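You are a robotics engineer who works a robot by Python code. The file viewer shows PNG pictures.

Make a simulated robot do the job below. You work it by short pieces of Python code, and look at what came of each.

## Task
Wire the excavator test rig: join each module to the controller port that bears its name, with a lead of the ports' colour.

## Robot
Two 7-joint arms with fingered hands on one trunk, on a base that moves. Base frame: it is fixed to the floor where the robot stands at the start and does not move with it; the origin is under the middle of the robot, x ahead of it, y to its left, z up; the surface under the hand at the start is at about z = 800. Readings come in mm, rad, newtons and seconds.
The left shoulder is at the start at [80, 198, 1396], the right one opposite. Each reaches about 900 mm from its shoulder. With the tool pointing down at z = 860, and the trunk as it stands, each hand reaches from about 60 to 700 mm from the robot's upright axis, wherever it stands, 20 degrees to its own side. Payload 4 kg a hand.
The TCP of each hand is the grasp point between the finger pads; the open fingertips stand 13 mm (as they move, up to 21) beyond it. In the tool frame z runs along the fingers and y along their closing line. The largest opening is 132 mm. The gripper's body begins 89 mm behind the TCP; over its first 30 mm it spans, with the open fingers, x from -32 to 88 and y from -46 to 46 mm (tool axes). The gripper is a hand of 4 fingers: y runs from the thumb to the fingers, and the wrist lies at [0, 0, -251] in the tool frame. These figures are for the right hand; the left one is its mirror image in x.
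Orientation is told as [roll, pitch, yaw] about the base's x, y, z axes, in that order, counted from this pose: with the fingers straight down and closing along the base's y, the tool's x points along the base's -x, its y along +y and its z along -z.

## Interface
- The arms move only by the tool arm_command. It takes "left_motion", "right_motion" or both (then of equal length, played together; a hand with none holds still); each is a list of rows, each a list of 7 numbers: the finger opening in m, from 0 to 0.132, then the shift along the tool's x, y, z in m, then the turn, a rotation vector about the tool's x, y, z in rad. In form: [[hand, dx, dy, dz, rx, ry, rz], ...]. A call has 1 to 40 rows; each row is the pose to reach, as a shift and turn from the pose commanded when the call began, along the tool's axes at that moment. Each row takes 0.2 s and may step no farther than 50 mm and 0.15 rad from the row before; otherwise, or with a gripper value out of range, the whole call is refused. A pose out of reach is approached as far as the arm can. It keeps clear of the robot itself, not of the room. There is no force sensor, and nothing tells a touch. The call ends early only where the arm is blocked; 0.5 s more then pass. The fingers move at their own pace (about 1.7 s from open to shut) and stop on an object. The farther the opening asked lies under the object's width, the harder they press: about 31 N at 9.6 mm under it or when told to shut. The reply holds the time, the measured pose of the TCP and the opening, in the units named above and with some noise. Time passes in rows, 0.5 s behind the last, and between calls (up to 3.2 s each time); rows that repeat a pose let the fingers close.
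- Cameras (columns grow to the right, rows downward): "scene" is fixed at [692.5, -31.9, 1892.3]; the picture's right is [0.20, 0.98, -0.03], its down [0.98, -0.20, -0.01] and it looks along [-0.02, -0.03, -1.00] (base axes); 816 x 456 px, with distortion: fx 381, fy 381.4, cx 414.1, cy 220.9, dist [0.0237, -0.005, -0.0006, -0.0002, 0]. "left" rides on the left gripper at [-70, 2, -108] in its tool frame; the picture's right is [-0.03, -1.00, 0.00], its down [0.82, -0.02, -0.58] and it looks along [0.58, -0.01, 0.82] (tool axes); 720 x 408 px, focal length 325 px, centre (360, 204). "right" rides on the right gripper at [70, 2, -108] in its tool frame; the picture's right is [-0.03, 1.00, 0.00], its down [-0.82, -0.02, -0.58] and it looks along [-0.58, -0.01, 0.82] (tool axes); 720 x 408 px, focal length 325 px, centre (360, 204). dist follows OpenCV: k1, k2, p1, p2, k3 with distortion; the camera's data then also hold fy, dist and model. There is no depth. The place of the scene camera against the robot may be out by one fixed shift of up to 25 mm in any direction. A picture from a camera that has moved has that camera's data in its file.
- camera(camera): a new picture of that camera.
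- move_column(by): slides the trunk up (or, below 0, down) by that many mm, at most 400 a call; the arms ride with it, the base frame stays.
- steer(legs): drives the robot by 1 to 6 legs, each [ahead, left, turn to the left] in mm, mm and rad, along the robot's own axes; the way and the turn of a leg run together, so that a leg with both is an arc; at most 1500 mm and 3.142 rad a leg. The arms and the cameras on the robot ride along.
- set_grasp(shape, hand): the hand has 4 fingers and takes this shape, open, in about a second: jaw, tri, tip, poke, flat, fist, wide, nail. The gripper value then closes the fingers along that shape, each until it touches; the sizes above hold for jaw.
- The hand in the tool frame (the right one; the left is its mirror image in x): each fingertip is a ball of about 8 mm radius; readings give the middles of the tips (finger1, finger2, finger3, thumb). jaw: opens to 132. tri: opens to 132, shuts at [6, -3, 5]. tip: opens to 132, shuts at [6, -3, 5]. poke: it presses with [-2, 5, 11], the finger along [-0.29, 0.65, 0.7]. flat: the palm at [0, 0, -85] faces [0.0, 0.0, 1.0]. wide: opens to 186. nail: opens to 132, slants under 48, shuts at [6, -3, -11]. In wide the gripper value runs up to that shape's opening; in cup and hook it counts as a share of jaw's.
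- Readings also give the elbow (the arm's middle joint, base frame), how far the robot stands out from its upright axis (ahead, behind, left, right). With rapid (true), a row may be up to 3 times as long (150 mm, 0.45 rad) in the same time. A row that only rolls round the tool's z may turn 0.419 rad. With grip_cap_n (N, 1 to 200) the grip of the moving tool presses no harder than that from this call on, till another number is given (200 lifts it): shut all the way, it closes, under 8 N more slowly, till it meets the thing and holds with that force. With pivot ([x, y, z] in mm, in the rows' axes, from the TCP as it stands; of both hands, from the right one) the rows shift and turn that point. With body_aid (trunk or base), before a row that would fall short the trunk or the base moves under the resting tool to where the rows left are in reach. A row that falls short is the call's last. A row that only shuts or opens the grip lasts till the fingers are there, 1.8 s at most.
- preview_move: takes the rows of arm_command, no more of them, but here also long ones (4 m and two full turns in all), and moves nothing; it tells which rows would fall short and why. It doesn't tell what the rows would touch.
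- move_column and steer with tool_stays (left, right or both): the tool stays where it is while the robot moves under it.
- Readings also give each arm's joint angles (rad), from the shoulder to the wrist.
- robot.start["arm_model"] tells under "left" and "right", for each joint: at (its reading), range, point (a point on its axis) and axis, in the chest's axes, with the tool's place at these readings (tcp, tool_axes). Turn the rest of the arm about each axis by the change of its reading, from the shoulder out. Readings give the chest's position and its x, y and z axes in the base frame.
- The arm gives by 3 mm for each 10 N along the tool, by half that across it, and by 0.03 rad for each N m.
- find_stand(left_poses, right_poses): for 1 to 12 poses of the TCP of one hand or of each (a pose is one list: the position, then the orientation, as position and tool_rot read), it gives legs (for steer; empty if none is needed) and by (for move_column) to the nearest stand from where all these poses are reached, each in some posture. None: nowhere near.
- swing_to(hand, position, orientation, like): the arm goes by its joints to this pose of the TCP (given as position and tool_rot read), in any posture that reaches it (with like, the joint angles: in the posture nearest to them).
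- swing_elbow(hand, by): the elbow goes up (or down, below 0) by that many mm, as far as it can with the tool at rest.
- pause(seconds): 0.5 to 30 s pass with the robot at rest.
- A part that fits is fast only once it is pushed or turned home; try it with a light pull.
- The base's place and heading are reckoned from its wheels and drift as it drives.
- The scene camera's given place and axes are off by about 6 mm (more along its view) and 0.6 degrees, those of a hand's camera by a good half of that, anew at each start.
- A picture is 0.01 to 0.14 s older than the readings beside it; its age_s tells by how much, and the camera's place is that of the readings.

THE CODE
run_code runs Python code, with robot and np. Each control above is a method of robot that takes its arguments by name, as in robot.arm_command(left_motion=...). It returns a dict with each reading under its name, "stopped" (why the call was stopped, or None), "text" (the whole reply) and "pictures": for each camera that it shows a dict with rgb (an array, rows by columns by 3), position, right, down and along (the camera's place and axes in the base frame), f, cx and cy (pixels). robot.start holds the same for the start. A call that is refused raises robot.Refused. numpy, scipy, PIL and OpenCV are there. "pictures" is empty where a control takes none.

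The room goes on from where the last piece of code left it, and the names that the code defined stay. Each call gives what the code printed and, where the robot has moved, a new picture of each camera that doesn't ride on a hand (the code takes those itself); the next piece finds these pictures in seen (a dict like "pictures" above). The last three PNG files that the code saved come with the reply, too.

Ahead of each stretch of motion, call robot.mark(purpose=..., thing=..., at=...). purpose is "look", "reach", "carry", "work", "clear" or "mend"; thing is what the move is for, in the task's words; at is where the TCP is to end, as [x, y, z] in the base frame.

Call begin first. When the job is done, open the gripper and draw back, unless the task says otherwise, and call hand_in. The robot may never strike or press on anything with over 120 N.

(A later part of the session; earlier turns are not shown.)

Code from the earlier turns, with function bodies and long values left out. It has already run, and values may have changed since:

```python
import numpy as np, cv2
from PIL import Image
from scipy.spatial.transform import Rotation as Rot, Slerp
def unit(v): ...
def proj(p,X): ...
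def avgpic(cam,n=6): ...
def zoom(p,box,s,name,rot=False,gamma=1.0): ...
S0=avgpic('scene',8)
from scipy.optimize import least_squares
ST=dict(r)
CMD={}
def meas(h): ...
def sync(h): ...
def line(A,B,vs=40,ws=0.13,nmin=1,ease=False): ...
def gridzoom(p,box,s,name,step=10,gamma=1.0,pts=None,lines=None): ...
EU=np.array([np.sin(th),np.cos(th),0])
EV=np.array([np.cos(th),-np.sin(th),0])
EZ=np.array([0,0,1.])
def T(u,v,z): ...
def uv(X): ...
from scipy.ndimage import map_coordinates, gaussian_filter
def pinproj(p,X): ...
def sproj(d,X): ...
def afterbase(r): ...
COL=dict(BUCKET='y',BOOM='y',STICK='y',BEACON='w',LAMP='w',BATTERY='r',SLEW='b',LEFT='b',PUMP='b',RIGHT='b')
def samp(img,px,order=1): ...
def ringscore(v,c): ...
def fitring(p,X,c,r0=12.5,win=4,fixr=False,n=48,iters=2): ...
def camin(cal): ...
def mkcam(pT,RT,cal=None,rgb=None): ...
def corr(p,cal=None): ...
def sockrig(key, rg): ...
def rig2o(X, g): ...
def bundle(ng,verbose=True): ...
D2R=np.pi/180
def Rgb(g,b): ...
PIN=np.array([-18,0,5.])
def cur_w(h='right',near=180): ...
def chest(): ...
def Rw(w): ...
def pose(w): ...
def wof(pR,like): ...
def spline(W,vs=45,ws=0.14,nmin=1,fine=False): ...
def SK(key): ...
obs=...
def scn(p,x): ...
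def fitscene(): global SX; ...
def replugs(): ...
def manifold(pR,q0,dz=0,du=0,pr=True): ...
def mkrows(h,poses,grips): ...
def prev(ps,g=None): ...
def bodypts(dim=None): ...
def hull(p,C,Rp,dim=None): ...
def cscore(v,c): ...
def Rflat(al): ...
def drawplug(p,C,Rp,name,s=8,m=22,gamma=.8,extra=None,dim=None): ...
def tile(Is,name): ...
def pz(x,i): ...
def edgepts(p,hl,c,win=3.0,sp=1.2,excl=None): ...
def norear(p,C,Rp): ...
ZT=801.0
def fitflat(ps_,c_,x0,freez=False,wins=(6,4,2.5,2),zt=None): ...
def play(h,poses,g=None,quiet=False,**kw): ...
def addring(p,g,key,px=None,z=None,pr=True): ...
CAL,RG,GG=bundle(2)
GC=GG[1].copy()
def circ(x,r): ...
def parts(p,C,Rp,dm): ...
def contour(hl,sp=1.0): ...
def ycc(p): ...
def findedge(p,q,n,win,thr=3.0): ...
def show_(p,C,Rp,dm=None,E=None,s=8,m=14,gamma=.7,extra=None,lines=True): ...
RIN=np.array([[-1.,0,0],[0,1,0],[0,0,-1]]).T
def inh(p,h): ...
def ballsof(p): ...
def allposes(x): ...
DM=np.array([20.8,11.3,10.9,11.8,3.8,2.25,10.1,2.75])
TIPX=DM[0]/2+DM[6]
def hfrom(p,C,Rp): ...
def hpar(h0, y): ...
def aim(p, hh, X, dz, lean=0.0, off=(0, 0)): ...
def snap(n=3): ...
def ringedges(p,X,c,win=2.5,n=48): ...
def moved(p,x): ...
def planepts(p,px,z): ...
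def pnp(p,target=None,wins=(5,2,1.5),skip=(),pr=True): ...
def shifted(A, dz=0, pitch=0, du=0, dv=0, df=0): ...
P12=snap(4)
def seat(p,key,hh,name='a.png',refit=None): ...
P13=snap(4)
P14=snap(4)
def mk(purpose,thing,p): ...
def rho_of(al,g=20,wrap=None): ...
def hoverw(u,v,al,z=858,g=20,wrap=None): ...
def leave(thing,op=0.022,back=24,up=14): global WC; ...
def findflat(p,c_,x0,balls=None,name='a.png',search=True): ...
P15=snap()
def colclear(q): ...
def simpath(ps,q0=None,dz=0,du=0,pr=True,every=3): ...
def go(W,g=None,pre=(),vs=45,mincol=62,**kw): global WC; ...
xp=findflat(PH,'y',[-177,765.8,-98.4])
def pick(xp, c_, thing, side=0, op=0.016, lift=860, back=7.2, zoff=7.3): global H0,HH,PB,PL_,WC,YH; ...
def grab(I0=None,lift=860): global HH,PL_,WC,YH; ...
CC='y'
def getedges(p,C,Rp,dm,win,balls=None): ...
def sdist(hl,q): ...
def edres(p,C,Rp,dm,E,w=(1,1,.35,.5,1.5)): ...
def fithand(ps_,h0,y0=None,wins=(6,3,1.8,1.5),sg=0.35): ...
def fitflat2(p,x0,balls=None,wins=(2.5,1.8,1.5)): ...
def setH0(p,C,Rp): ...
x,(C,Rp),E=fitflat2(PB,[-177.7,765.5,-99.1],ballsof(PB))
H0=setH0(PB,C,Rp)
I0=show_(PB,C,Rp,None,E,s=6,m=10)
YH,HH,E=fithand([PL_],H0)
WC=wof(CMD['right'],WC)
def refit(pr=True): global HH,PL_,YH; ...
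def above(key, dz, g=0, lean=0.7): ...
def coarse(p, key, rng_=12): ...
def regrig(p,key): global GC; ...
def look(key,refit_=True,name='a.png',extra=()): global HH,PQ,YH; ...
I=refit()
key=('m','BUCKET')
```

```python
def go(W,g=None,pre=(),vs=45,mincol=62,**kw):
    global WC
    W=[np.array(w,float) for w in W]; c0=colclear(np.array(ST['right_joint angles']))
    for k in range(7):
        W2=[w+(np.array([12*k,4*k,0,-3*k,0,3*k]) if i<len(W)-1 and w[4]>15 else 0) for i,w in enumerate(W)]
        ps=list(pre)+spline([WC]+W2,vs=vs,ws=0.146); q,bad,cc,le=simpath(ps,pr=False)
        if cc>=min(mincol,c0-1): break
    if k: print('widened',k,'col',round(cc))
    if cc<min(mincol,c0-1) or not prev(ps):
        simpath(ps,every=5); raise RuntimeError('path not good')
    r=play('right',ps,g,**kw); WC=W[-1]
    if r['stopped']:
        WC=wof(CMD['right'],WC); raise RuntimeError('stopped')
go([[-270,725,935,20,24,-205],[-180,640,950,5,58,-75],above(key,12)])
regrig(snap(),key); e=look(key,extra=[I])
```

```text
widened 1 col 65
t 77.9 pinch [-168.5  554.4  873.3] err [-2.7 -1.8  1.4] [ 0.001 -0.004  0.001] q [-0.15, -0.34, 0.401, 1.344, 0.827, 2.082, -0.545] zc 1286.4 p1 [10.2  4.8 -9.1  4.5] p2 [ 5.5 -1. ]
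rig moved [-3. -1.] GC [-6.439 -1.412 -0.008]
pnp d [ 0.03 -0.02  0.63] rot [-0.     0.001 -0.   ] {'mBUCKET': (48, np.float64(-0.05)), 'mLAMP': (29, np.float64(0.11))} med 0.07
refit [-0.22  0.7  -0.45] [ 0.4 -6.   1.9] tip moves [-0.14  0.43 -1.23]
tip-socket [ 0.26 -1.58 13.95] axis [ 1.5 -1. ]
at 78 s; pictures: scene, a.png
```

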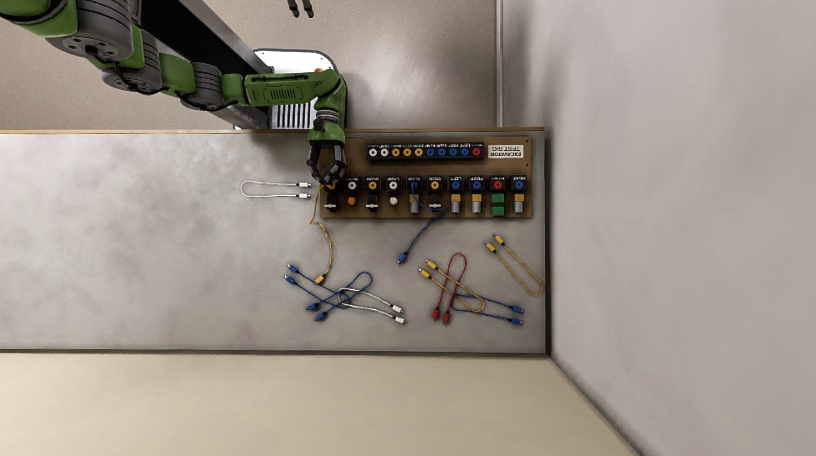

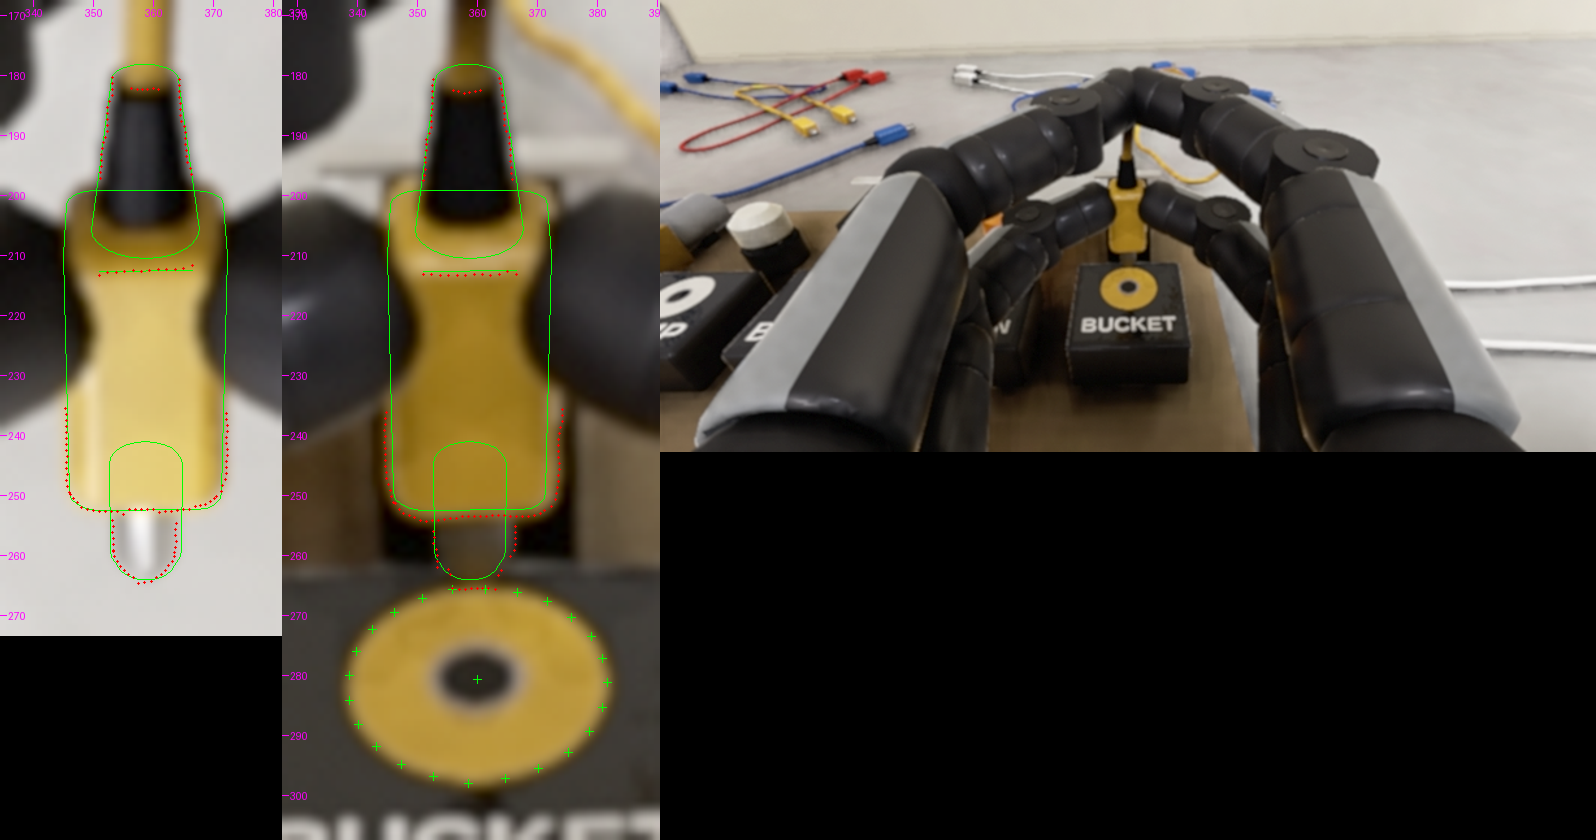

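```python
def edres(p,C,Rp,dm,E,w=(1,1,.35,.5,1.5),b=0.):
    body,boot,pin,ed=parts(p,C,Rp,dm); r=[(sdist(h,e[:,:2])-bb)*e[:,2]*ww for h,e,ww,bb in zip((body,boot,pin),E,w,(b,0,0))]
    t=unit(ed[1]-ed[0]); n=np.array([-t[1],t[0]]); r.append((E[3][:,:2]-ed[0])@n*E[3][:,2]*w[3])
    cq=pinproj(p,C+Rp@np.array([-dm[0]/2-dm[3],0,1.55]))[0]; r.append((E[4][:,:2]-cq)@n*E[4][:,2]*w[4])
    return np.concatenate(r)
def fithand(ps_,h0,y0=None,wins=(6,3,1.8,1.5),sg=0.35):
    f=ps_[0]['raw']['tips']; y=np.r_[np.array([0,(f[1,1]+f[2,1])/2-h0[1],0,0,-0.05,0]) if y0 is None else np.array(y0,float)[:6],0]
    for win in wins:
        E=[getedges(p,*inh(p,hpar(h0,y[:6])),DM,win,ballsof(p)) for p in ps_]
        s=least_squares(lambda z:np.concatenate([edres(p,*inh(p,hpar(h0,z[:6])),DM,e,w=(1,1,.3,.4,.6),b=z[6])/np.sqrt(len(ps_)) for p,e in zip(ps_,E)]+[np.repeat([z[0]/sg,z[2]/sg,z[3]/.02,z[6]/1.],24)*.17]),y,loss='soft_l1',f_scale=0.7 if win<2 else 1.5,x_scale=[1,1,1,.04,.04,.04,1]); y=s.x
    return y[:6],hpar(h0,y[:6]),E[-1]
def fitflat2(p,x0,balls=None,wins=(2.5,1.8,1.5)):
    x=np.r_[np.array(x0[:3],float),0]; f=lambda y:(T(y[0],y[1],ZT+DM[2]/2),Rflat(y[2]))
    for win in wins:
        E=getedges(p,*f(x),DM,win,balls); s=least_squares(lambda y:np.r_[edres(p,*f(y),DM,E,b=y[3]),y[3]*.8],x,loss='soft_l1',f_scale=0.6 if win<2 else 1); x=s.x
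    return x[:3],f(x),E
x,(C,Rp),E=fitflat2(PB,[-177.7,765.5,-99.1],ballsof(PB)); H0=setH0(PB,C,Rp)
YH,HH,E=fithand([PL_],H0); print(YH[:3],np.degrees(YH[3:])); y,_,_=fithand([PQ],H0,YH); print(y[:3],np.degrees(y[3:]))
def seated(key,name='a.png',extra=()):
    p=snap(4); q=pnp(p,None,skip=(key,),pr=False); X=SK(key); C,Rp=inh(q,HH); e=uv(C+Rp[:,0]*TIPX-X)
    yv=unit(q['tool'][1][:,1]*[1,1,0]); Rs=np.stack([-EZ,yv,np.cross(-EZ,yv)],1); Cs=X+EZ*(TIPX-8.9)
    # height of the plug from its boot's end and outline
    z=np.zeros(3)
    f=lambda z:Cs+EZ*z[0]+yv*z[1]
    for win in (5,2.5,1.5):
        E=getedges(q,f(z),Rs,DM,win,ballsof(q)); E[0]=E[0][:0]; E[2]=E[2][:0]
        z=least_squares(lambda y:np.r_[edres(q,f(y),Rs,DM,E,w=(1,.5,.3,.5,1.5)),y*.05],z,loss='soft_l1',f_scale=.7).x
    print('hand: tip if no slip',e.round(2),' plug above seat %.2f'%z[0],'rings',len(q['rings']))
    I=show_(q,Cs,Rs,None,None,s=6,m=14); I2=show_(q,Cs,Rs,None,None,s=6,m=14,lines=False)
    if name: tile(list(extra)+[I,I2],name)
    return e,z[0],I
def insert(key,thing,over=3.0,pull=True):
    global WC
    play('right',line(CMD['right'],aim(PQ,HH,SK(key),2.5,lean=0.7),vs=7,ws=0.03))
    e=look(key,False,None); I=show_(PQ,*inh(PQ,HH),None,None,s=6,m=14,extra=pinproj(PQ,SK(key)),lines=False)
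    if np.hypot(*e[:2])>2.0 or not 0.3<e[2]<5: I.save('a.png'); raise RuntimeError('look again')
    A=shifted(CMD['right'],0,0,-e[0],-e[1]); D=e[2]+8.9+over
    mk('work',thing,shifted(A,-D)[0])
    first=[shifted(A,-max(e[2]-1.5,0))] if np.hypot(*e[:2])>0.6 else []
    play('right',first+[shifted(A,-D*t,pp) for t,pp in ((.24,0),(.45,.1),(.66,.3),(.85,.6),(1,.8))])
    e2,z,I2=seated(key,extra=[I])
    if e2[2]>-8.2 or z>1.2: raise RuntimeError('not home?')
    if pull: tug(key,over,[I,I2])
def tug(key,over=3.0,extra=()):
    global WC
    A=CMD['right']; play('right',[shifted(A,d) for d in (over*.5,over-.4,over-.4,over,over+2.2,over+4.5)],grip_cap_n=2)
    seated(key,extra=extra); WC=wof(CMD['right'],WC)
insert(key,'yellow plug into the BUCKET module')
```

```text
[-0.215  0.543 -0.05 ] [ 0.608 -3.084  2.159]
[-0.312  0.577 -0.165] [ 0.283 -2.866  1.454]
t 79.0 pinch [-167.6  555.8  862.1] err [-2.2 -1.8  1.6] [ 0.    -0.001  0.003] q [-0.143, -0.323, 0.386, 1.312, 0.843, 2.07, -0.532] zc 1286.4 p1 [10.2  4.8 -9.1  4.5] p2 [ 5.5 -1. ]
pnp d [0.14 0.38 0.87] rot [-0.001  0.001  0.001] {'mBUCKET': (40, np.float64(-0.08)), 'mBOOM': (25, np.float64(-0.01)), 'mLAMP': (19, np.float64(0.0))} med 0.07
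tip-socket [0.6  0.53 3.01] axis [ 0.1 -0.5]
t 80.8 pinch [-167.5  555.   851.6] err [-1.6 -2.3  6. ] [0.002 0.008 0.008] q [-0.143, -0.305, 0.367, 1.283, 0.857, 2.065, -0.49] zc 1287.1 p1 [10.2  4.8 -9.1  4.5] p2 [ 5.5 -1. ]
hand: tip if no slip [-0.07 -0.74 -8.54]  plug above seat 0.43 rings 1
t 82.4 pinch [-168.7  555.5  853.8] err [-2.8 -1.6  0.7] [0.001 0.002 0.005] q [-0.147, -0.319, 0.379, 1.304, 0.859, 2.068, -0.513] zc 1287.2 p1 [ 13.3   5.  -11.6   5.7] p2 [ 8.1 -1. ]
hand: tip if no slip [-0.63 -0.72 -5.02]  plug above seat 1.08 rings 1
at 82 s; pictures: scene, a.png
```

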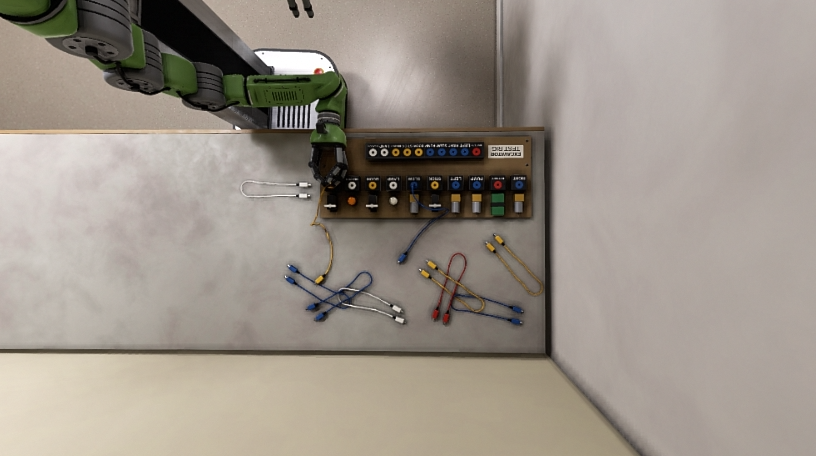

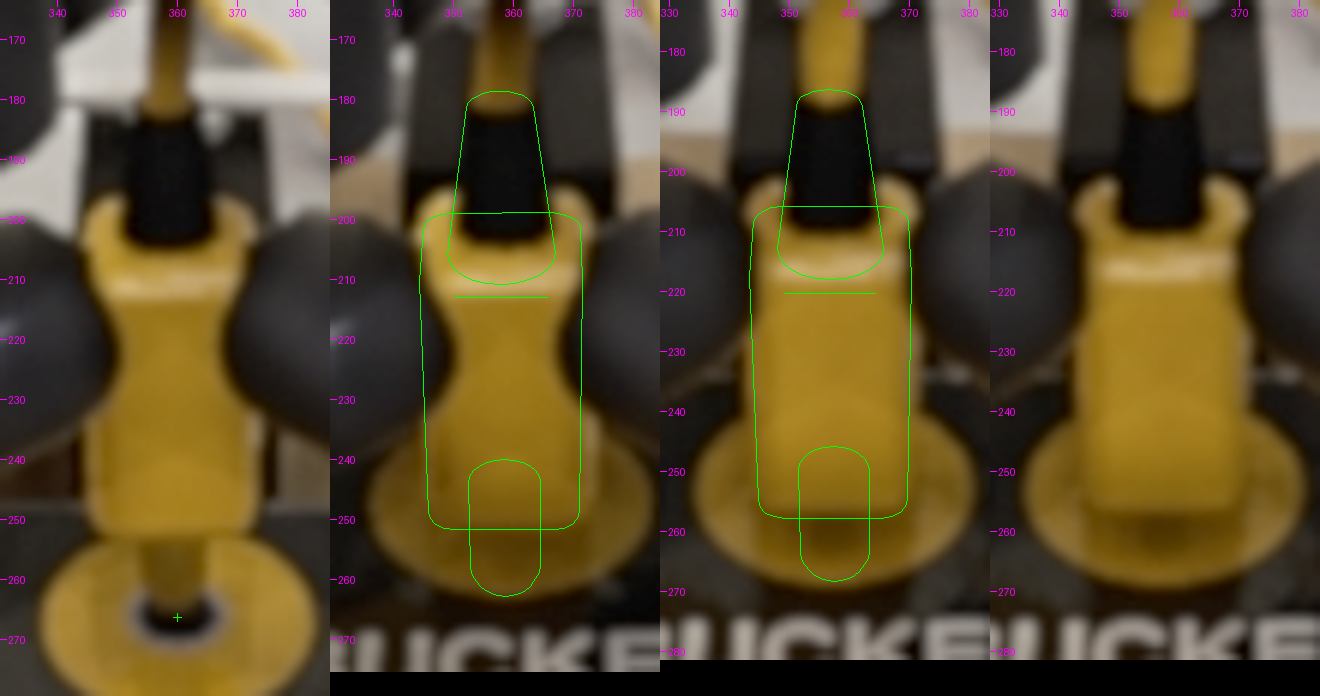

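```python
HALF=None
_ringedges=ringedges
def ringedges(p,X,c,win=2.5,n=48):
    if HALF is not None and np.linalg.norm(X-SK(HALF))<1:
        e=_ringedges(p,X,c,min(win,2.5),96)
        if len(e)==0: return e
        P_=planepts(p,e,X[2])-X; f=unit(p['along']*[1,1,0]); return e[P_@f<1.5]
    return _ringedges(p,X,c,win,n)
def seatfit(p,key,c_=None):
    global HALF,CC
    HALF=key; c0=CC; CC=COL[key[1]]
    try:
        q=pnp(p,key,pr=False); X=SK(key)
        yv=unit(q['tool'][1][:,1]*[1,1,0]); Rs=np.stack([-EZ,yv,np.cross(-EZ,yv)],1); Cs=X+EZ*(TIPX-8.9); z=np.zeros(2); f=lambda z:Cs+EZ*z[0]+yv*z[1]
        for win in (5,2.5,1.5):
            E=getedges(q,f(z),Rs,DM,win,ballsof(q)); E[0]=E[0][:0]; E[2]=E[2][:0]
            z=least_squares(lambda y:np.r_[edres(q,f(y),Rs,DM,E,w=(1,.5,.3,.5,1.5)),y*.05],z,loss='soft_l1',f_scale=.7).x
        # front edge: darkest step along the near face
        hs=np.arange(-3,6,.05); Q=np.array([[X+EZ*h+Rs[:,2]*DM[2]/2+yv*s for h in hs] for s in (-2.5,-1,0,1,2.5)])
        Y=samp(ycc(q),pinproj(q,Q.reshape(-1,3))).reshape(5,-1,3).mean(0); d=np.linalg.norm(np.gradient(gaussian_filter(Y,(8,0)),axis=0),axis=1); gap=hs[np.argmax(d)]
    finally: HALF=None; CC=c0
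    return q,Cs,Rs,z[0],gap
PS2=snap(6)
for nm,p,k in (('slew push',P12,'SLEW'),('slew pull',P13,'SLEW'),('slew pull2',P14,'SLEW'),('slew free',P15,'SLEW'),('bucket pull',PS2,'BUCKET')):
    G0=GC.copy()
    if k=='SLEW': GC=GG[1].copy()
    q,Cs,Rs,z,gap=seatfit(p,('m',k)); GC=G0; print(nm,'boot %.2f front edge %.2f'%(z,gap),{a[1]:len(b) for a,b in q['rings'].items()})
```

```text
slew push boot -0.15 front edge 1.45 {'BOOM': 48, 'SLEW': 53, 'LEFT': 48}
slew pull boot 0.39 front edge 1.80 {'BEACON': 17, 'BOOM': 48, 'SLEW': 53, 'LEFT': 48}
slew pull2 boot 0.41 front edge 1.85 {'BEACON': 19, 'BOOM': 40, 'SLEW': 53, 'LEFT': 42}
slew free boot 0.38 front edge 2.20 {'BEACON': 48, 'SLEW': 53, 'PUMP': 48}
bucket pull boot 1.53 front edge 2.45 {'BUCKET': 53, 'BOOM': 48}
at 82 s; pictures: none, as the robot has not moved
```

```python
A=CMD['right']
play('right',[shifted(A,-2.5),shifted(A,-5)])
A=CMD['right']
play('right',[A,A,A,A,A,shifted(A,-2),shifted(A,-4),shifted(A,-6)],grip_cap_n=200)
PS3=snap(5); q,Cs,Rs,z,gap=seatfit(PS3,key); C,Rp=inh(q,HH); print('boot %.2f front %.2f'%(z,gap),'tip if no slip',uv(C+Rp[:,0]*TIPX-SK(key)))
tile([show_(q,Cs,Rs,None,None,s=7,m=14),show_(q,Cs,Rs,None,None,s=7,m=14,lines=False)],'a.png')
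```

```text
t 83.2 pinch [-168.5  555.   850.2] err [-2.6 -2.3  2.1] [0.003 0.006 0.006] q [-0.145, -0.307, 0.368, 1.286, 0.859, 2.066, -0.496] zc 1285.1 p1 [ 13.3   5.  -11.6   5.7] p2 [ 8.1 -1. ]
t 85.0 pinch [-168.4  555.2  849. ] err [-2.6 -2.2  6.9] [0.005 0.012 0.009] q [-0.143, -0.3, 0.361, 1.274, 0.853, 2.065, -0.482] zc 1286.3 p1 [11.   3.3 -9.8  3.6] p2 [7.5 1.5]
boot -0.27 front 1.60 tip if no slip [ 0.04  -0.085 -9.976]
at 85 s; pictures: scene, a.png
```

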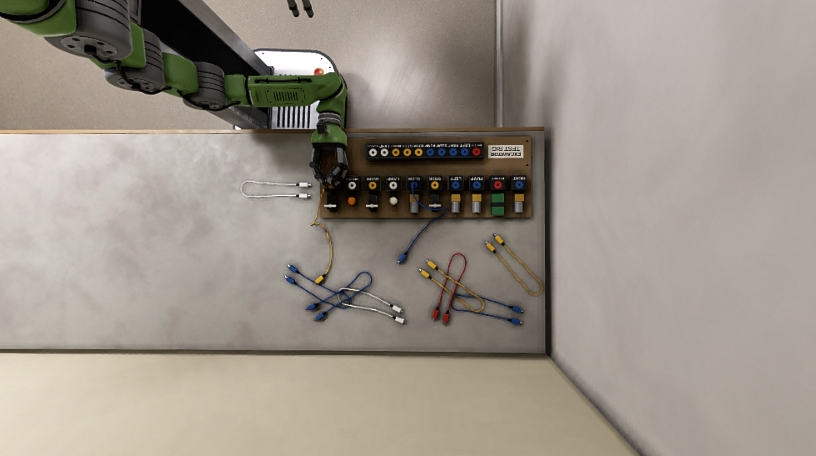

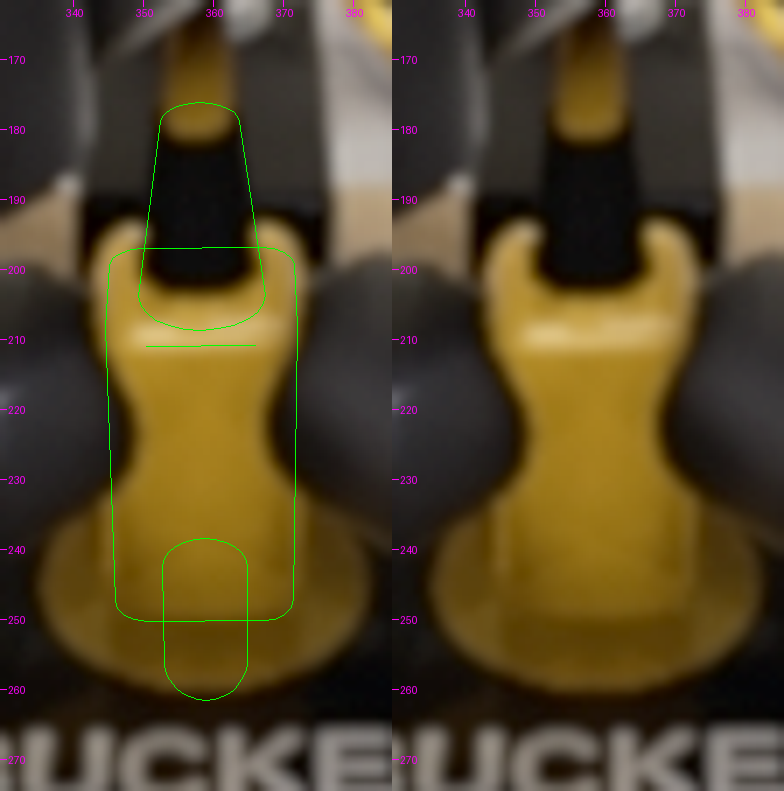

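```python
A=CMD['right']; play('right',[shifted(A,d) for d in (2.5,4.5,4.5,5,7.5,10)],grip_cap_n=2)
PS4=snap(5); q,Cs,Rs,z,gap=seatfit(PS4,key); C,Rp=inh(q,HH); print('boot %.2f front %.2f'%(z,gap),'tip if no slip',uv(C+Rp[:,0]*TIPX-SK(key)))
q2,Cs2,Rs2,_,_=seatfit(PS2,key)
tile([show_(q2,Cs2,Rs2,None,None,s=7,m=14),show_(q,Cs,Rs,None,None,s=7,m=14),show_(q,Cs,Rs,None,None,s=7,m=14,lines=False)],'a.png')
```

```text
t 86.7 pinch [-169.7  556.6  853.1] err [-3.8 -0.6  1. ] [0.    0.002 0.005] q [-0.143, -0.316, 0.377, 1.299, 0.86, 2.065, -0.506] zc 1286.6 p1 [ 12.8   5.  -11.8   4.8] p2 [ 7.7 -1.5]
boot 0.59 front 2.00 tip if no slip [-0.282  0.33  -5.926]
at 87 s; pictures: scene, a.png
```

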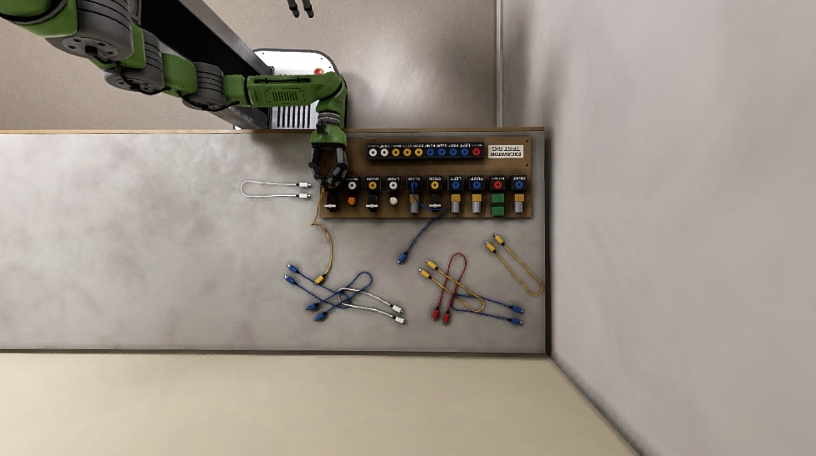

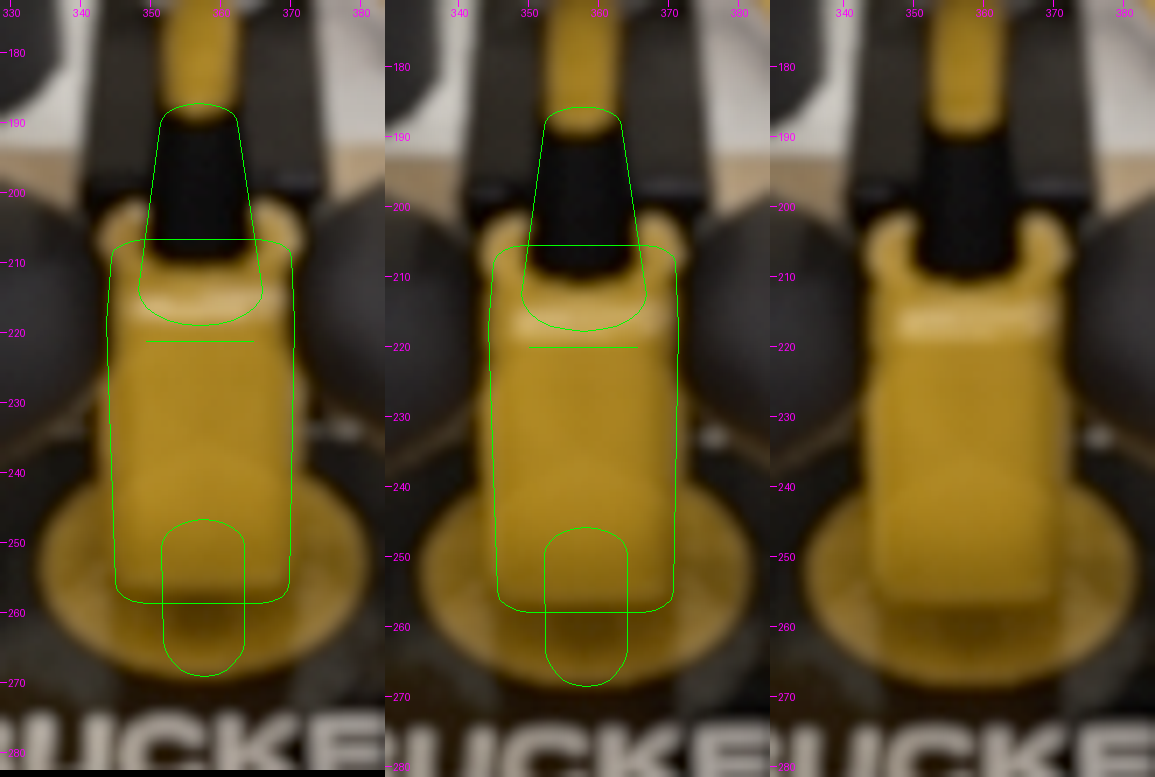

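```python
def seated(key,name='a.png',extra=()):
    global PSE
    PSE=snap(4); q,Cs,Rs,z,gap=seatfit(PSE,key); C,Rp=inh(q,HH); e=uv(C+Rp[:,0]*TIPX-SK(key))
    print('hand: tip if no slip',e.round(2),' boot %.2f front %.2f'%(z,gap),'rings',len(q['rings']))
    I=show_(q,Cs,Rs,None,None,s=5,m=14)
    if name: tile(list(extra)+[I,show_(q,Cs,Rs,None,None,s=5,m=14,lines=False)],name)
    return e,z,I
def insert(key,thing,over=5.0,pull=True):
    play('right',line(CMD['right'],aim(PQ,HH,SK(key),2.5,lean=0.7),vs=7,ws=0.03))
    push(key,thing,over,pull)
def push(key,thing,over=5.0,pull=True):
    e=look(key,False,None); I=show_(PQ,*inh(PQ,HH),None,None,s=5,m=14,extra=pinproj(PQ,SK(key)),lines=False)
    if np.hypot(*e[:2])>2.0 or not 0.3<e[2]<5: I.save('a.png'); raise RuntimeError('look again')
    A=shifted(CMD['right'],0,0,-e[0],-e[1]); D=e[2]+9.2+over
    mk('work',thing,shifted(A,-D)[0])
    first=[shifted(A,-max(e[2]-1.5,0))] if np.hypot(*e[:2])>0.6 else []
    play('right',first+[shifted(A,-D*t,pp) for t,pp in ((.2,0),(.38,.1),(.56,.3),(.73,.6),(.88,.9),(1,1.1))])
    e2,z,I2=seated(key,extra=[I])
    if e2[2]>-8.0 or z>1.2: raise RuntimeError('not home?')
    if pull: tug(key,over,[I,I2])
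def tug(key,over=5.0,extra=()):
    global WC
    A=CMD['right']; play('right',[shifted(A,d) for d in (over*.5,over-.5,over-.5,over,over+2.2,over+4.5)],grip_cap_n=2)
    seated(key,extra=extra); WC=wof(CMD['right'],WC)
def scene_now(n=3):
    fitscene_(); return scn(avgpic('scene',n),SX)
def fitscene_():
    global SX
    SX=least_squares(lambda x:np.r_[np.concatenate([proj(scn(S0,x),SK(k))[0]-px for k,px in obs])/0.3,x[:3]/15,x[3:]/0.01],np.zeros(6)).x
def topview(S,box=(-420,420,400,980),s=1.7,name='s.png',z=806,gamma=.8,pts=()):
    from PIL import ImageDraw
    us=np.arange(box[0],box[1],1/s); vs=np.arange(box[2],box[3],1/s); U,V=np.meshgrid(us[::4],vs[::4])
    X=U.reshape(-1,1)*EU+V.reshape(-1,1)*EV+z*EZ; px=proj(S,X).reshape(*U.shape,2).astype(np.float32)
    gx,gy=np.meshgrid(np.arange(len(us))/4,np.arange(len(vs))/4); px=cv2.remap(px,gx.astype(np.float32),gy.astype(np.float32),cv2.INTER_LINEAR,borderMode=cv2.BORDER_REPLICATE)
    im=cv2.remap((255*(S['rgb']/255.)**gamma).astype(np.uint8),px[...,0],px[...,1],cv2.INTER_CUBIC); I=Image.fromarray(im); D=ImageDraw.Draw(I)
    for u in range(int(np.ceil(box[0]/50))*50,box[1],50): x=(u-box[0])*s; D.line([x,0,x,8],fill=(255,0,255)); D.text((x-10,9),str(u),fill=(255,0,255))
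    for v in range(int(np.ceil(box[2]/50))*50,box[3],50): y=(v-box[2])*s; D.line([0,y,8,y],fill=(255,0,255)); D.text((10,y-5),str(v),fill=(255,0,255))
    for u in range(int(np.ceil(box[0]/100))*100,box[1],100):
        for v in range(int(np.ceil(box[2]/100))*100,box[3],100): x,y=(u-box[0])*s,(v-box[2])*s; D.line([x-2,y,x+2,y],fill=(255,0,255)); D.line([x,y-2,x,y+2],fill=(255,0,255))
    for q in pts: x,y=(q[0]-box[0])*s,(q[1]-box[2])*s; D.line([x,y,x+25*s*np.sin(q[2]*D2R),y+25*s*np.cos(q[2]*D2R)],fill=(0,255,0))
    if name: I.save(name)
    return I
def splug(S,c_,x0,r=9,da=25):
    # plug pose from the scene picture
    im=gaussian_filter(S['rgb'].astype(float),(.3,.3,0)); best=[]
    gi=np.array([[a,b,0] for a in (-9,-4.5,0,4.5,9) for b in (-2.5,2.5)]); go_=np.array([[a,b,0] for a in (-7,0,7) for b in (-10,10)]); gb=np.array([[-15,0,0],[-18,0,0]]); G=np.vstack([gi,go_,gb])
    cand=np.array([(du,dv,a) for du in np.arange(-r,r+.1,1) for dv in np.arange(-r,r+.1,1) for a in np.arange(-da,da+.1,2.5)])+x0
    X=np.concatenate([T(u,v,808)+G@Rflat(a).T for u,v,a in cand]); v=samp(im,proj(S,X)); sc=cscore(v,c_).reshape(len(cand),-1); lum=v.mean(1).reshape(len(cand),-1)
    return cand[np.argmax(sc[:,:10].mean(1)-sc[:,10:16].mean(1)-.35*lum[:,16:].mean(1))]
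WC=wof(CMD['right'],[0,0,0,0,90,0])
S=scene_now(); xw=splug(S,'w',np.array([-255,553,90.])); print(xw)
CC='w'; Wh=hoverw(*xw,g=20); print(Wh)
play('right',leave('yellow plug in the BUCKET module'),0.022,grip_cap_n=200)
mk('reach','white lead',pose(Wh)[0])
Wv=[[-195,515,895,0,60,-25],[-240,540,885,10,22,-75],Wh]
print(simpath(spline([WC]+Wv,ws=.146),every=3)[1:])
```

```text
[-255.  553.   90.]
[-262.  553.  858.   20.    0. -110.]
t 88.5 pinch [-171.5  532.2  867.6] err [-5.5 -1.   1.6] [-0.     0.002  0.001] q [-0.227, -0.349, 0.424, 1.351, 0.82, 2.19, -0.646] zc 1286.6 p1 [ 19.2   4.6 -20.1   4.9] p2 [ 19.5 -18.6]
0 [-0.23 -0.37  0.45  1.41  0.88  2.19 -0.65] dq 0.06 col 97 elb [-465.  332.  966.] wr [-170.  275.  903.] 
3 [-0.2  -0.53  0.58  1.73  1.11  2.26 -0.65] dq 0.10 col 83 elb [-494.  336.  976.] wr [-192.  286. 1004.] 
6 [-0.05 -0.61  0.61  1.97  1.38  2.29 -0.54] dq 0.11 col 65 elb [-513.  330.  981.] wr [-218.  327. 1067.] 
9 [ 0.27 -0.63  0.58  2.15  1.76  2.26 -0.45] dq 0.12 col 44 elb [-520.  308.  982.] wr [-253.  394. 1107.] 
12 [ 0.63 -0.59  0.66  2.11  1.95  2.48 -0.54] dq 0.11 col 56 elb [-490.  301.  982.] wr [-276.  469. 1127.] 
15 [ 0.85 -0.58  0.88  1.8   1.85  2.84 -0.65] dq 0.14 col 71 elb [-459.  323.  997.] wr [-281.  542. 1118.] 
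16 [ 0.87 -0.61  0.96  1.7   1.86  2.84 -0.62] dq 0.09 col 70 elb [-456.  326. 1004.] wr [-280.  553. 1114.] 
(np.int64(0), np.float64(43.75717121686944), np.float64(965.6214254682128))
at 88 s; pictures: scene
```

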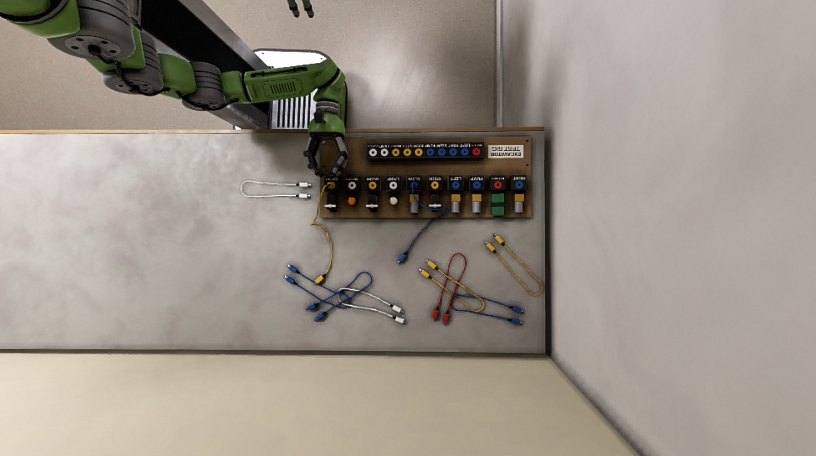

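```python
sync('right'); WC=wof(CMD['right'],[0,0,0,0,90,0]); print(WC)
Wh=hoverw(*xw,g=-30,z=852)
for Wv in ([[-185,515,890,-15,60,-5],[-225,535,875,-35,25,-25],Wh],[[-170,510,885,-15,55,-5],[-200,525,875,-35,22,-30],Wh],[[-175,510,880,-25,55,0],[-215,525,870,-45,25,-15],Wh]):
    ps=spline([WC]+Wv,ws=.146); print(len(ps),simpath(ps,pr=False)[1:],prev(ps))
```

```text
[-171.529  532.152  867.645    0.032   90.455    1.346]
17 (np.int64(0), np.float64(46.60105291839855), np.float64(966.0119319953594)) True
17 (np.int64(0), np.float64(49.73297620221979), np.float64(965.9439396272953)) True
17 (np.int64(0), np.float64(40.959123258227095), np.float64(965.6149948675388)) True
at 88 s; pictures: scene
```

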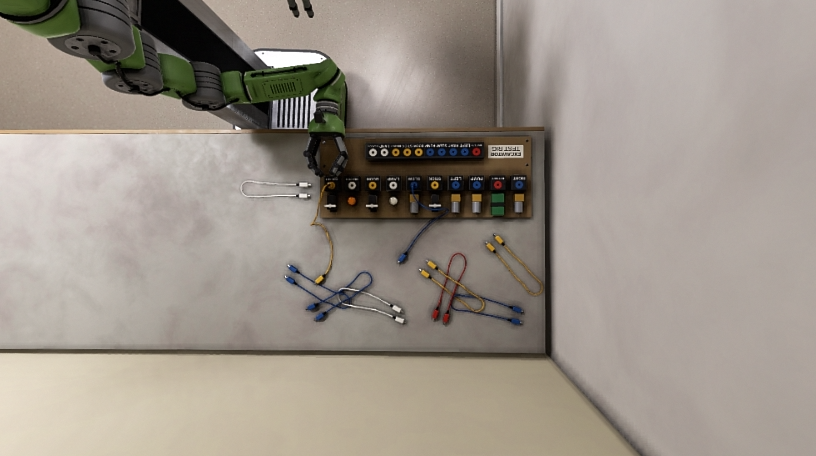

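```python
Wh=hoverw(*xw,g=0,z=852); best=[]
for a in (-170,-150,-130):
  for z in (865,880):
    for b in (25,35):
        Wv=[[a,500,z+5,-8,b+22,-15],[a-25,500,z,-5,8 if b==25 else 15,-55],[-240,530,860,0,2,-82],Wh]
        ps=spline([WC]+Wv,ws=.146); r_=simpath(ps,pr=False); best.append((round(r_[2]),int(r_[1]),len(ps),a,z,b))
print(best)
```

```text
[(59, 0, 18, -170, 865, 25), (61, 0, 17, -170, 865, 35), (49, 0, 18, -170, 880, 25), (54, 0, 17, -170, 880, 35), (61, 0, 18, -150, 865, 25), (62, 0, 17, -150, 865, 35), (55, 0, 18, -150, 880, 25), (57, 0, 17, -150, 880, 35), (61, 0, 18, -130, 865, 25), (62, 0, 17, -130, 865, 35), (57, 0, 18, -130, 880, 25), (59, 0, 17, -130, 880, 35)]
at 88 s; pictures: none, as the robot has not moved
```

```python
go([[-170,497,870,-8,57,-15],[-197,494,865,-5,15,-55],[-242,528,860,0,2,-82],Wh],0.022,mincol=57)
PH=snap(); xp=findflat(PH,'w',xw)
```

```text
t 93.2 pinch [-258.2  550.8  851.8] err [ 3.7 -2.2 -0.3] [-0.002 -0.006  0.001] q [0.864, -0.532, 0.824, 1.775, 1.836, 2.876, -0.639] zc 1289.8 p1 [ 19.2   4.6 -20.1   4.9] p2 [ 19.5 -18.6]
plug [-255.5  553.4   89.4] edges [106, 30, 14, 0, 6]
at 93 s; pictures: scene, a.png
```

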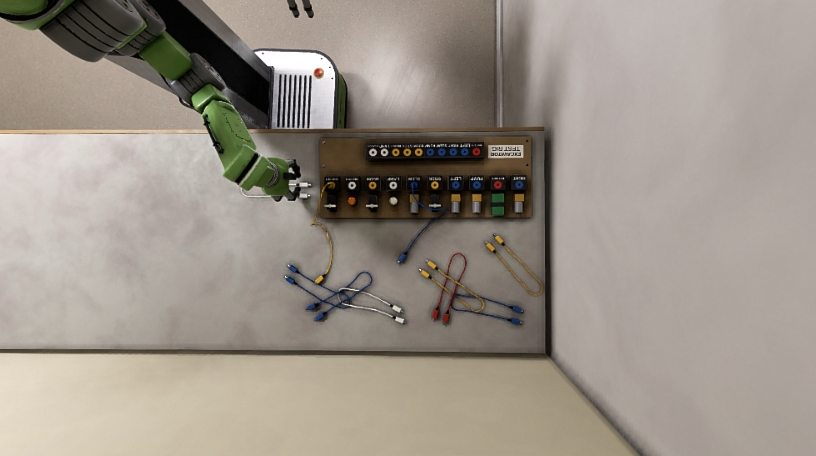

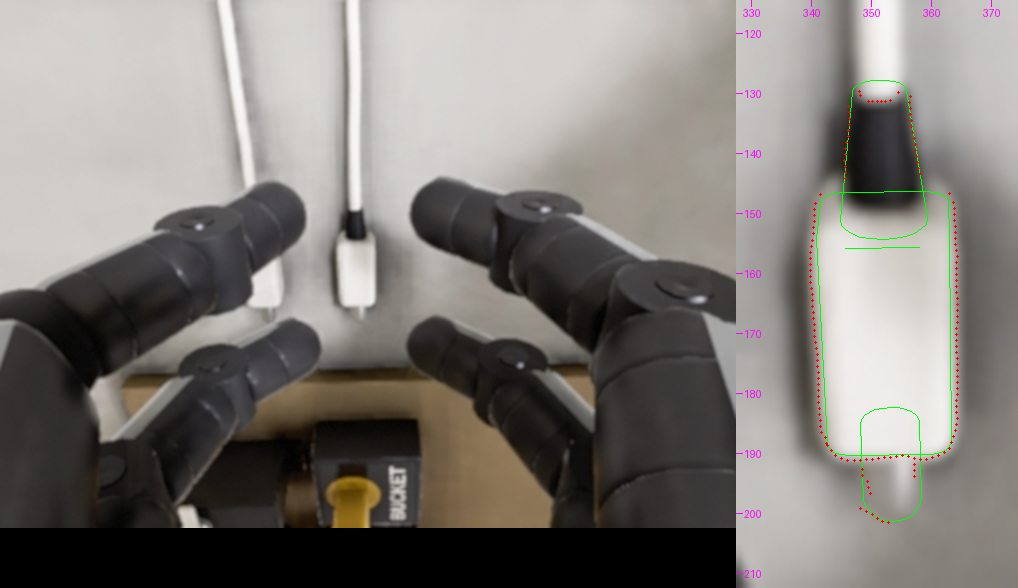

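```python
def pick(xp,c_,thing,side=0,op=0.016,lift=860,back=7.2,zoff=7.3):
    # side: +1 if its twin lies on the picture's right (tool +y), -1 left
    global WC,H0,HH,YH,PB,PL_,CC
    CC=c_; al=xp[2]; a=Rflat(al)[:,0]; pT,RT=meas('right'); off=uv(CMD['right'][0]-pT); off[2]=0
    pin=uv(T(xp[0],xp[1],0)-back*a)+off; away=-side*uv(RT[:,1])
    rho=rho_of(al,WC[3],False); rho+=360*round((WC[5]-rho)/360)
    W1=np.r_[pin[:2],min(832,WC[2]-5),WC[3],0,rho]; W2=np.r_[pin[:2]+away[:2]*.3,ZT+13,WC[3],0,rho]; W3=np.r_[pin[:2]+away[:2]*1.3,ZT+zoff,WC[3],0,rho]
    ps=spline([WC,W1],vs=16)+spline([W1,W2],vs=12)+[pose(W3)]
    if not prev(ps): raise RuntimeError('no reach')
    mk('reach',thing,ps[-1][0]); r=play('right',ps,op); WC=W3
    if r['stopped']: raise RuntimeError('stopped')
    PB=snap(); pT,RT=PB['tool']; g=uv(pT+RT@np.array([-25.2,side*1.,7.7])); x=np.array([g[0],g[1],al])
    x=fitflat([PB],c_,x,wins=(7,4,2.5,2))[0][:3]
    x,(C,Rp),E=fitflat2(PB,x,ballsof(PB)); H0=setH0(PB,C,Rp)
    print('on table',x.round(1),'H0',H0[:3].round(1),np.degrees(H0[5]).round(1),'zfit',hfrom(PB,C,Rp)[2].round(1)); I0=show_(PB,C,Rp,None,E,s=5,m=16)
    if not(-27.3<H0[0]<-23 and abs(H0[1])<4.5 and abs(H0[5])<0.14):
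        I0.save('a.png'); raise RuntimeError('check the grasp')
    grab(I0,lift)
def grab(I0=None,lift=860):
    global WC,HH,YH,PL_
    W4=WC.copy(); W4[2]=lift; A=CMD['right']
    play('right',[A,A,A]+spline([WC,W4],vs=16),0.002); WC=W4
    PL_=snap(); YH,HH,E=fithand([PL_],H0); print('in hand',YH[:3].round(2),np.degrees(YH[3:]).round(1))
    tile(([I0] if I0 else [])+[show_(PL_,*inh(PL_,HH),None,E,s=5,m=16)],'a.png')
pick(xp,'w','white lead',side=-1,lift=852)
```

```text
t 94.7 pinch [-263.4  552.8  810.9] err [ 3.1 -1.4  2.5] [-0.    -0.006 -0.003] q [0.881, -0.452, 0.592, 1.827, 2.103, 2.573, -0.38] zc 1293.5 p1 [ 16.1   5.1 -13.7   3.6] p2 [ 16.1 -16.2]
on table [-254.9  553.    88.3] H0 [-25.   -0.1   7.7] 1.2 zfit 9.5
t 96.4 pinch [-263.1  553.5  853.1] err [ 3.3 -0.6  1. ] [-0.002 -0.006 -0.003] q [0.883, -0.564, 0.86, 1.749, 1.913, 2.794, -0.572] zc 1293.2 p1 [ 5.3  2.3 -3.4  2.3] p2 [ 4.1 -4.5]
in hand [-0.14  0.51 -0.09] [-0.1 -2.9 -2.4]
at 96 s; pictures: scene, a.png
```

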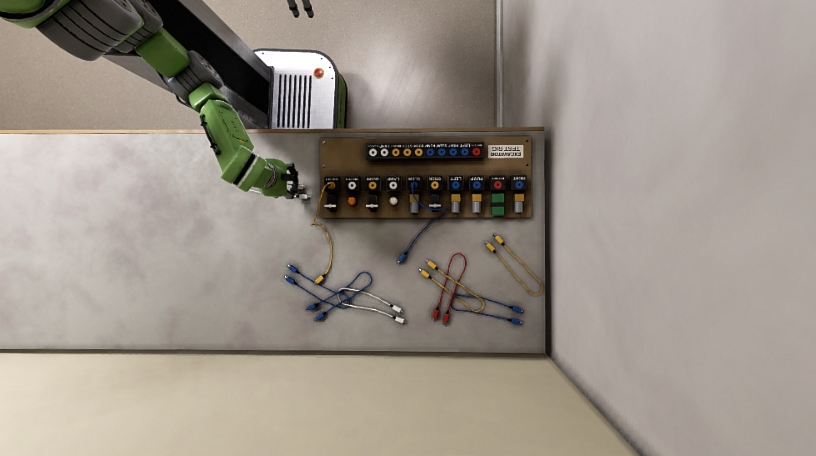

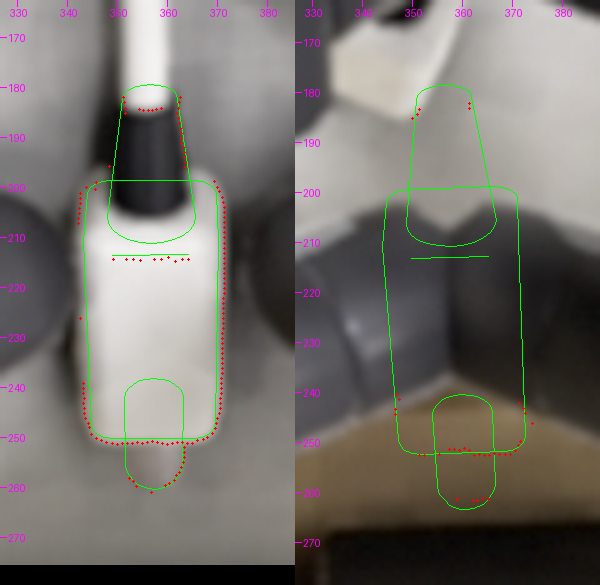

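```python
zoom(PL_,(130,0,590,330),2.5,'b.png',gamma=.8); zoom(PB,(200,100,520,320),3,'a.png',gamma=.7)
```

```text
at 96 s; pictures: b.png, a.png
```

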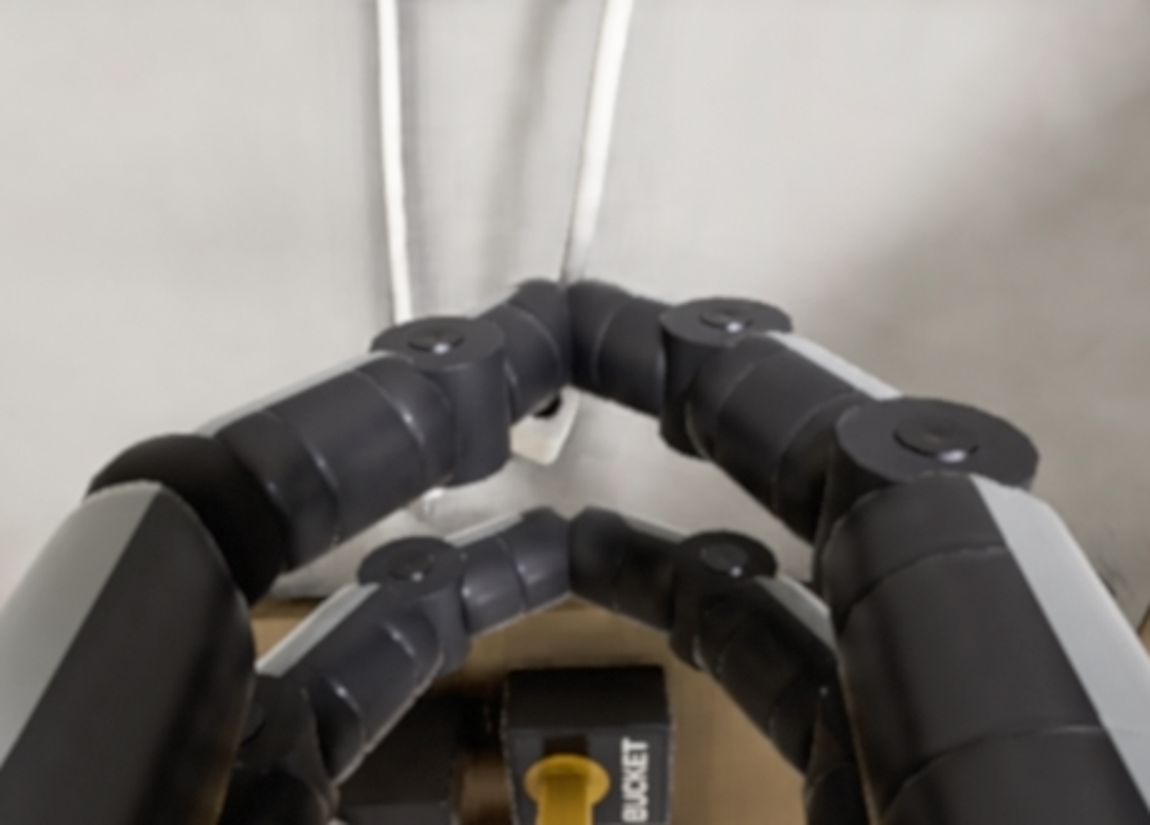

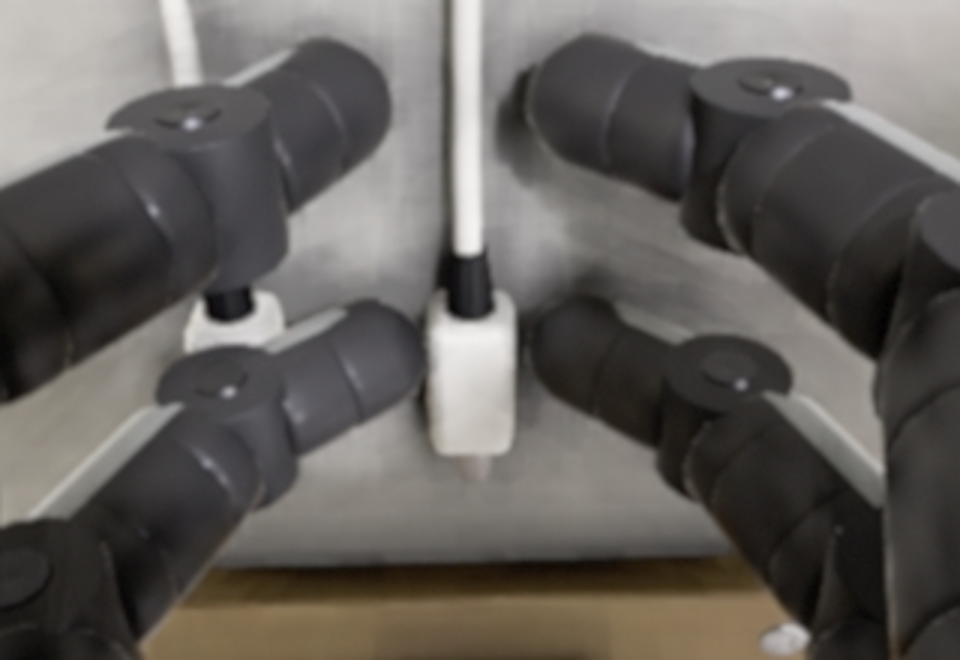

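```python
mk('mend','white lead',pose(np.r_[WC[0]-14,WC[1]-8,818,WC[3:]])[0])
W1=np.r_[WC[0]-14,WC[1]-8,816,WC[3:]]; W2=np.r_[WC[0]-8,WC[1]-6,850,WC[3:]]
p1=spline([WC,W1],vs=10); p2=spline([W1,W2],vs=16)
play('right',p1+[p1[-1]]+p2,[0.002]*len(p1)+[0.022]*(1+len(p2))); WC=W2
PH=snap(); gridzoom(PH,(130,0,590,330),2.5,'b.png',step=20,gamma=.8)
```

```text
t 99.3 pinch [-271.3  545.6  849. ] err [ 3.2 -2.5 -1.1] [-0.002 -0.006 -0.002] q [0.89, -0.6, 0.85, 1.778, 1.96, 2.744, -0.534] zc 1294.4 p1 [ 19.6   5.5 -19.7   6.2] p2 [ 19.2 -19. ]
at 99 s; pictures: scene, b.png
```

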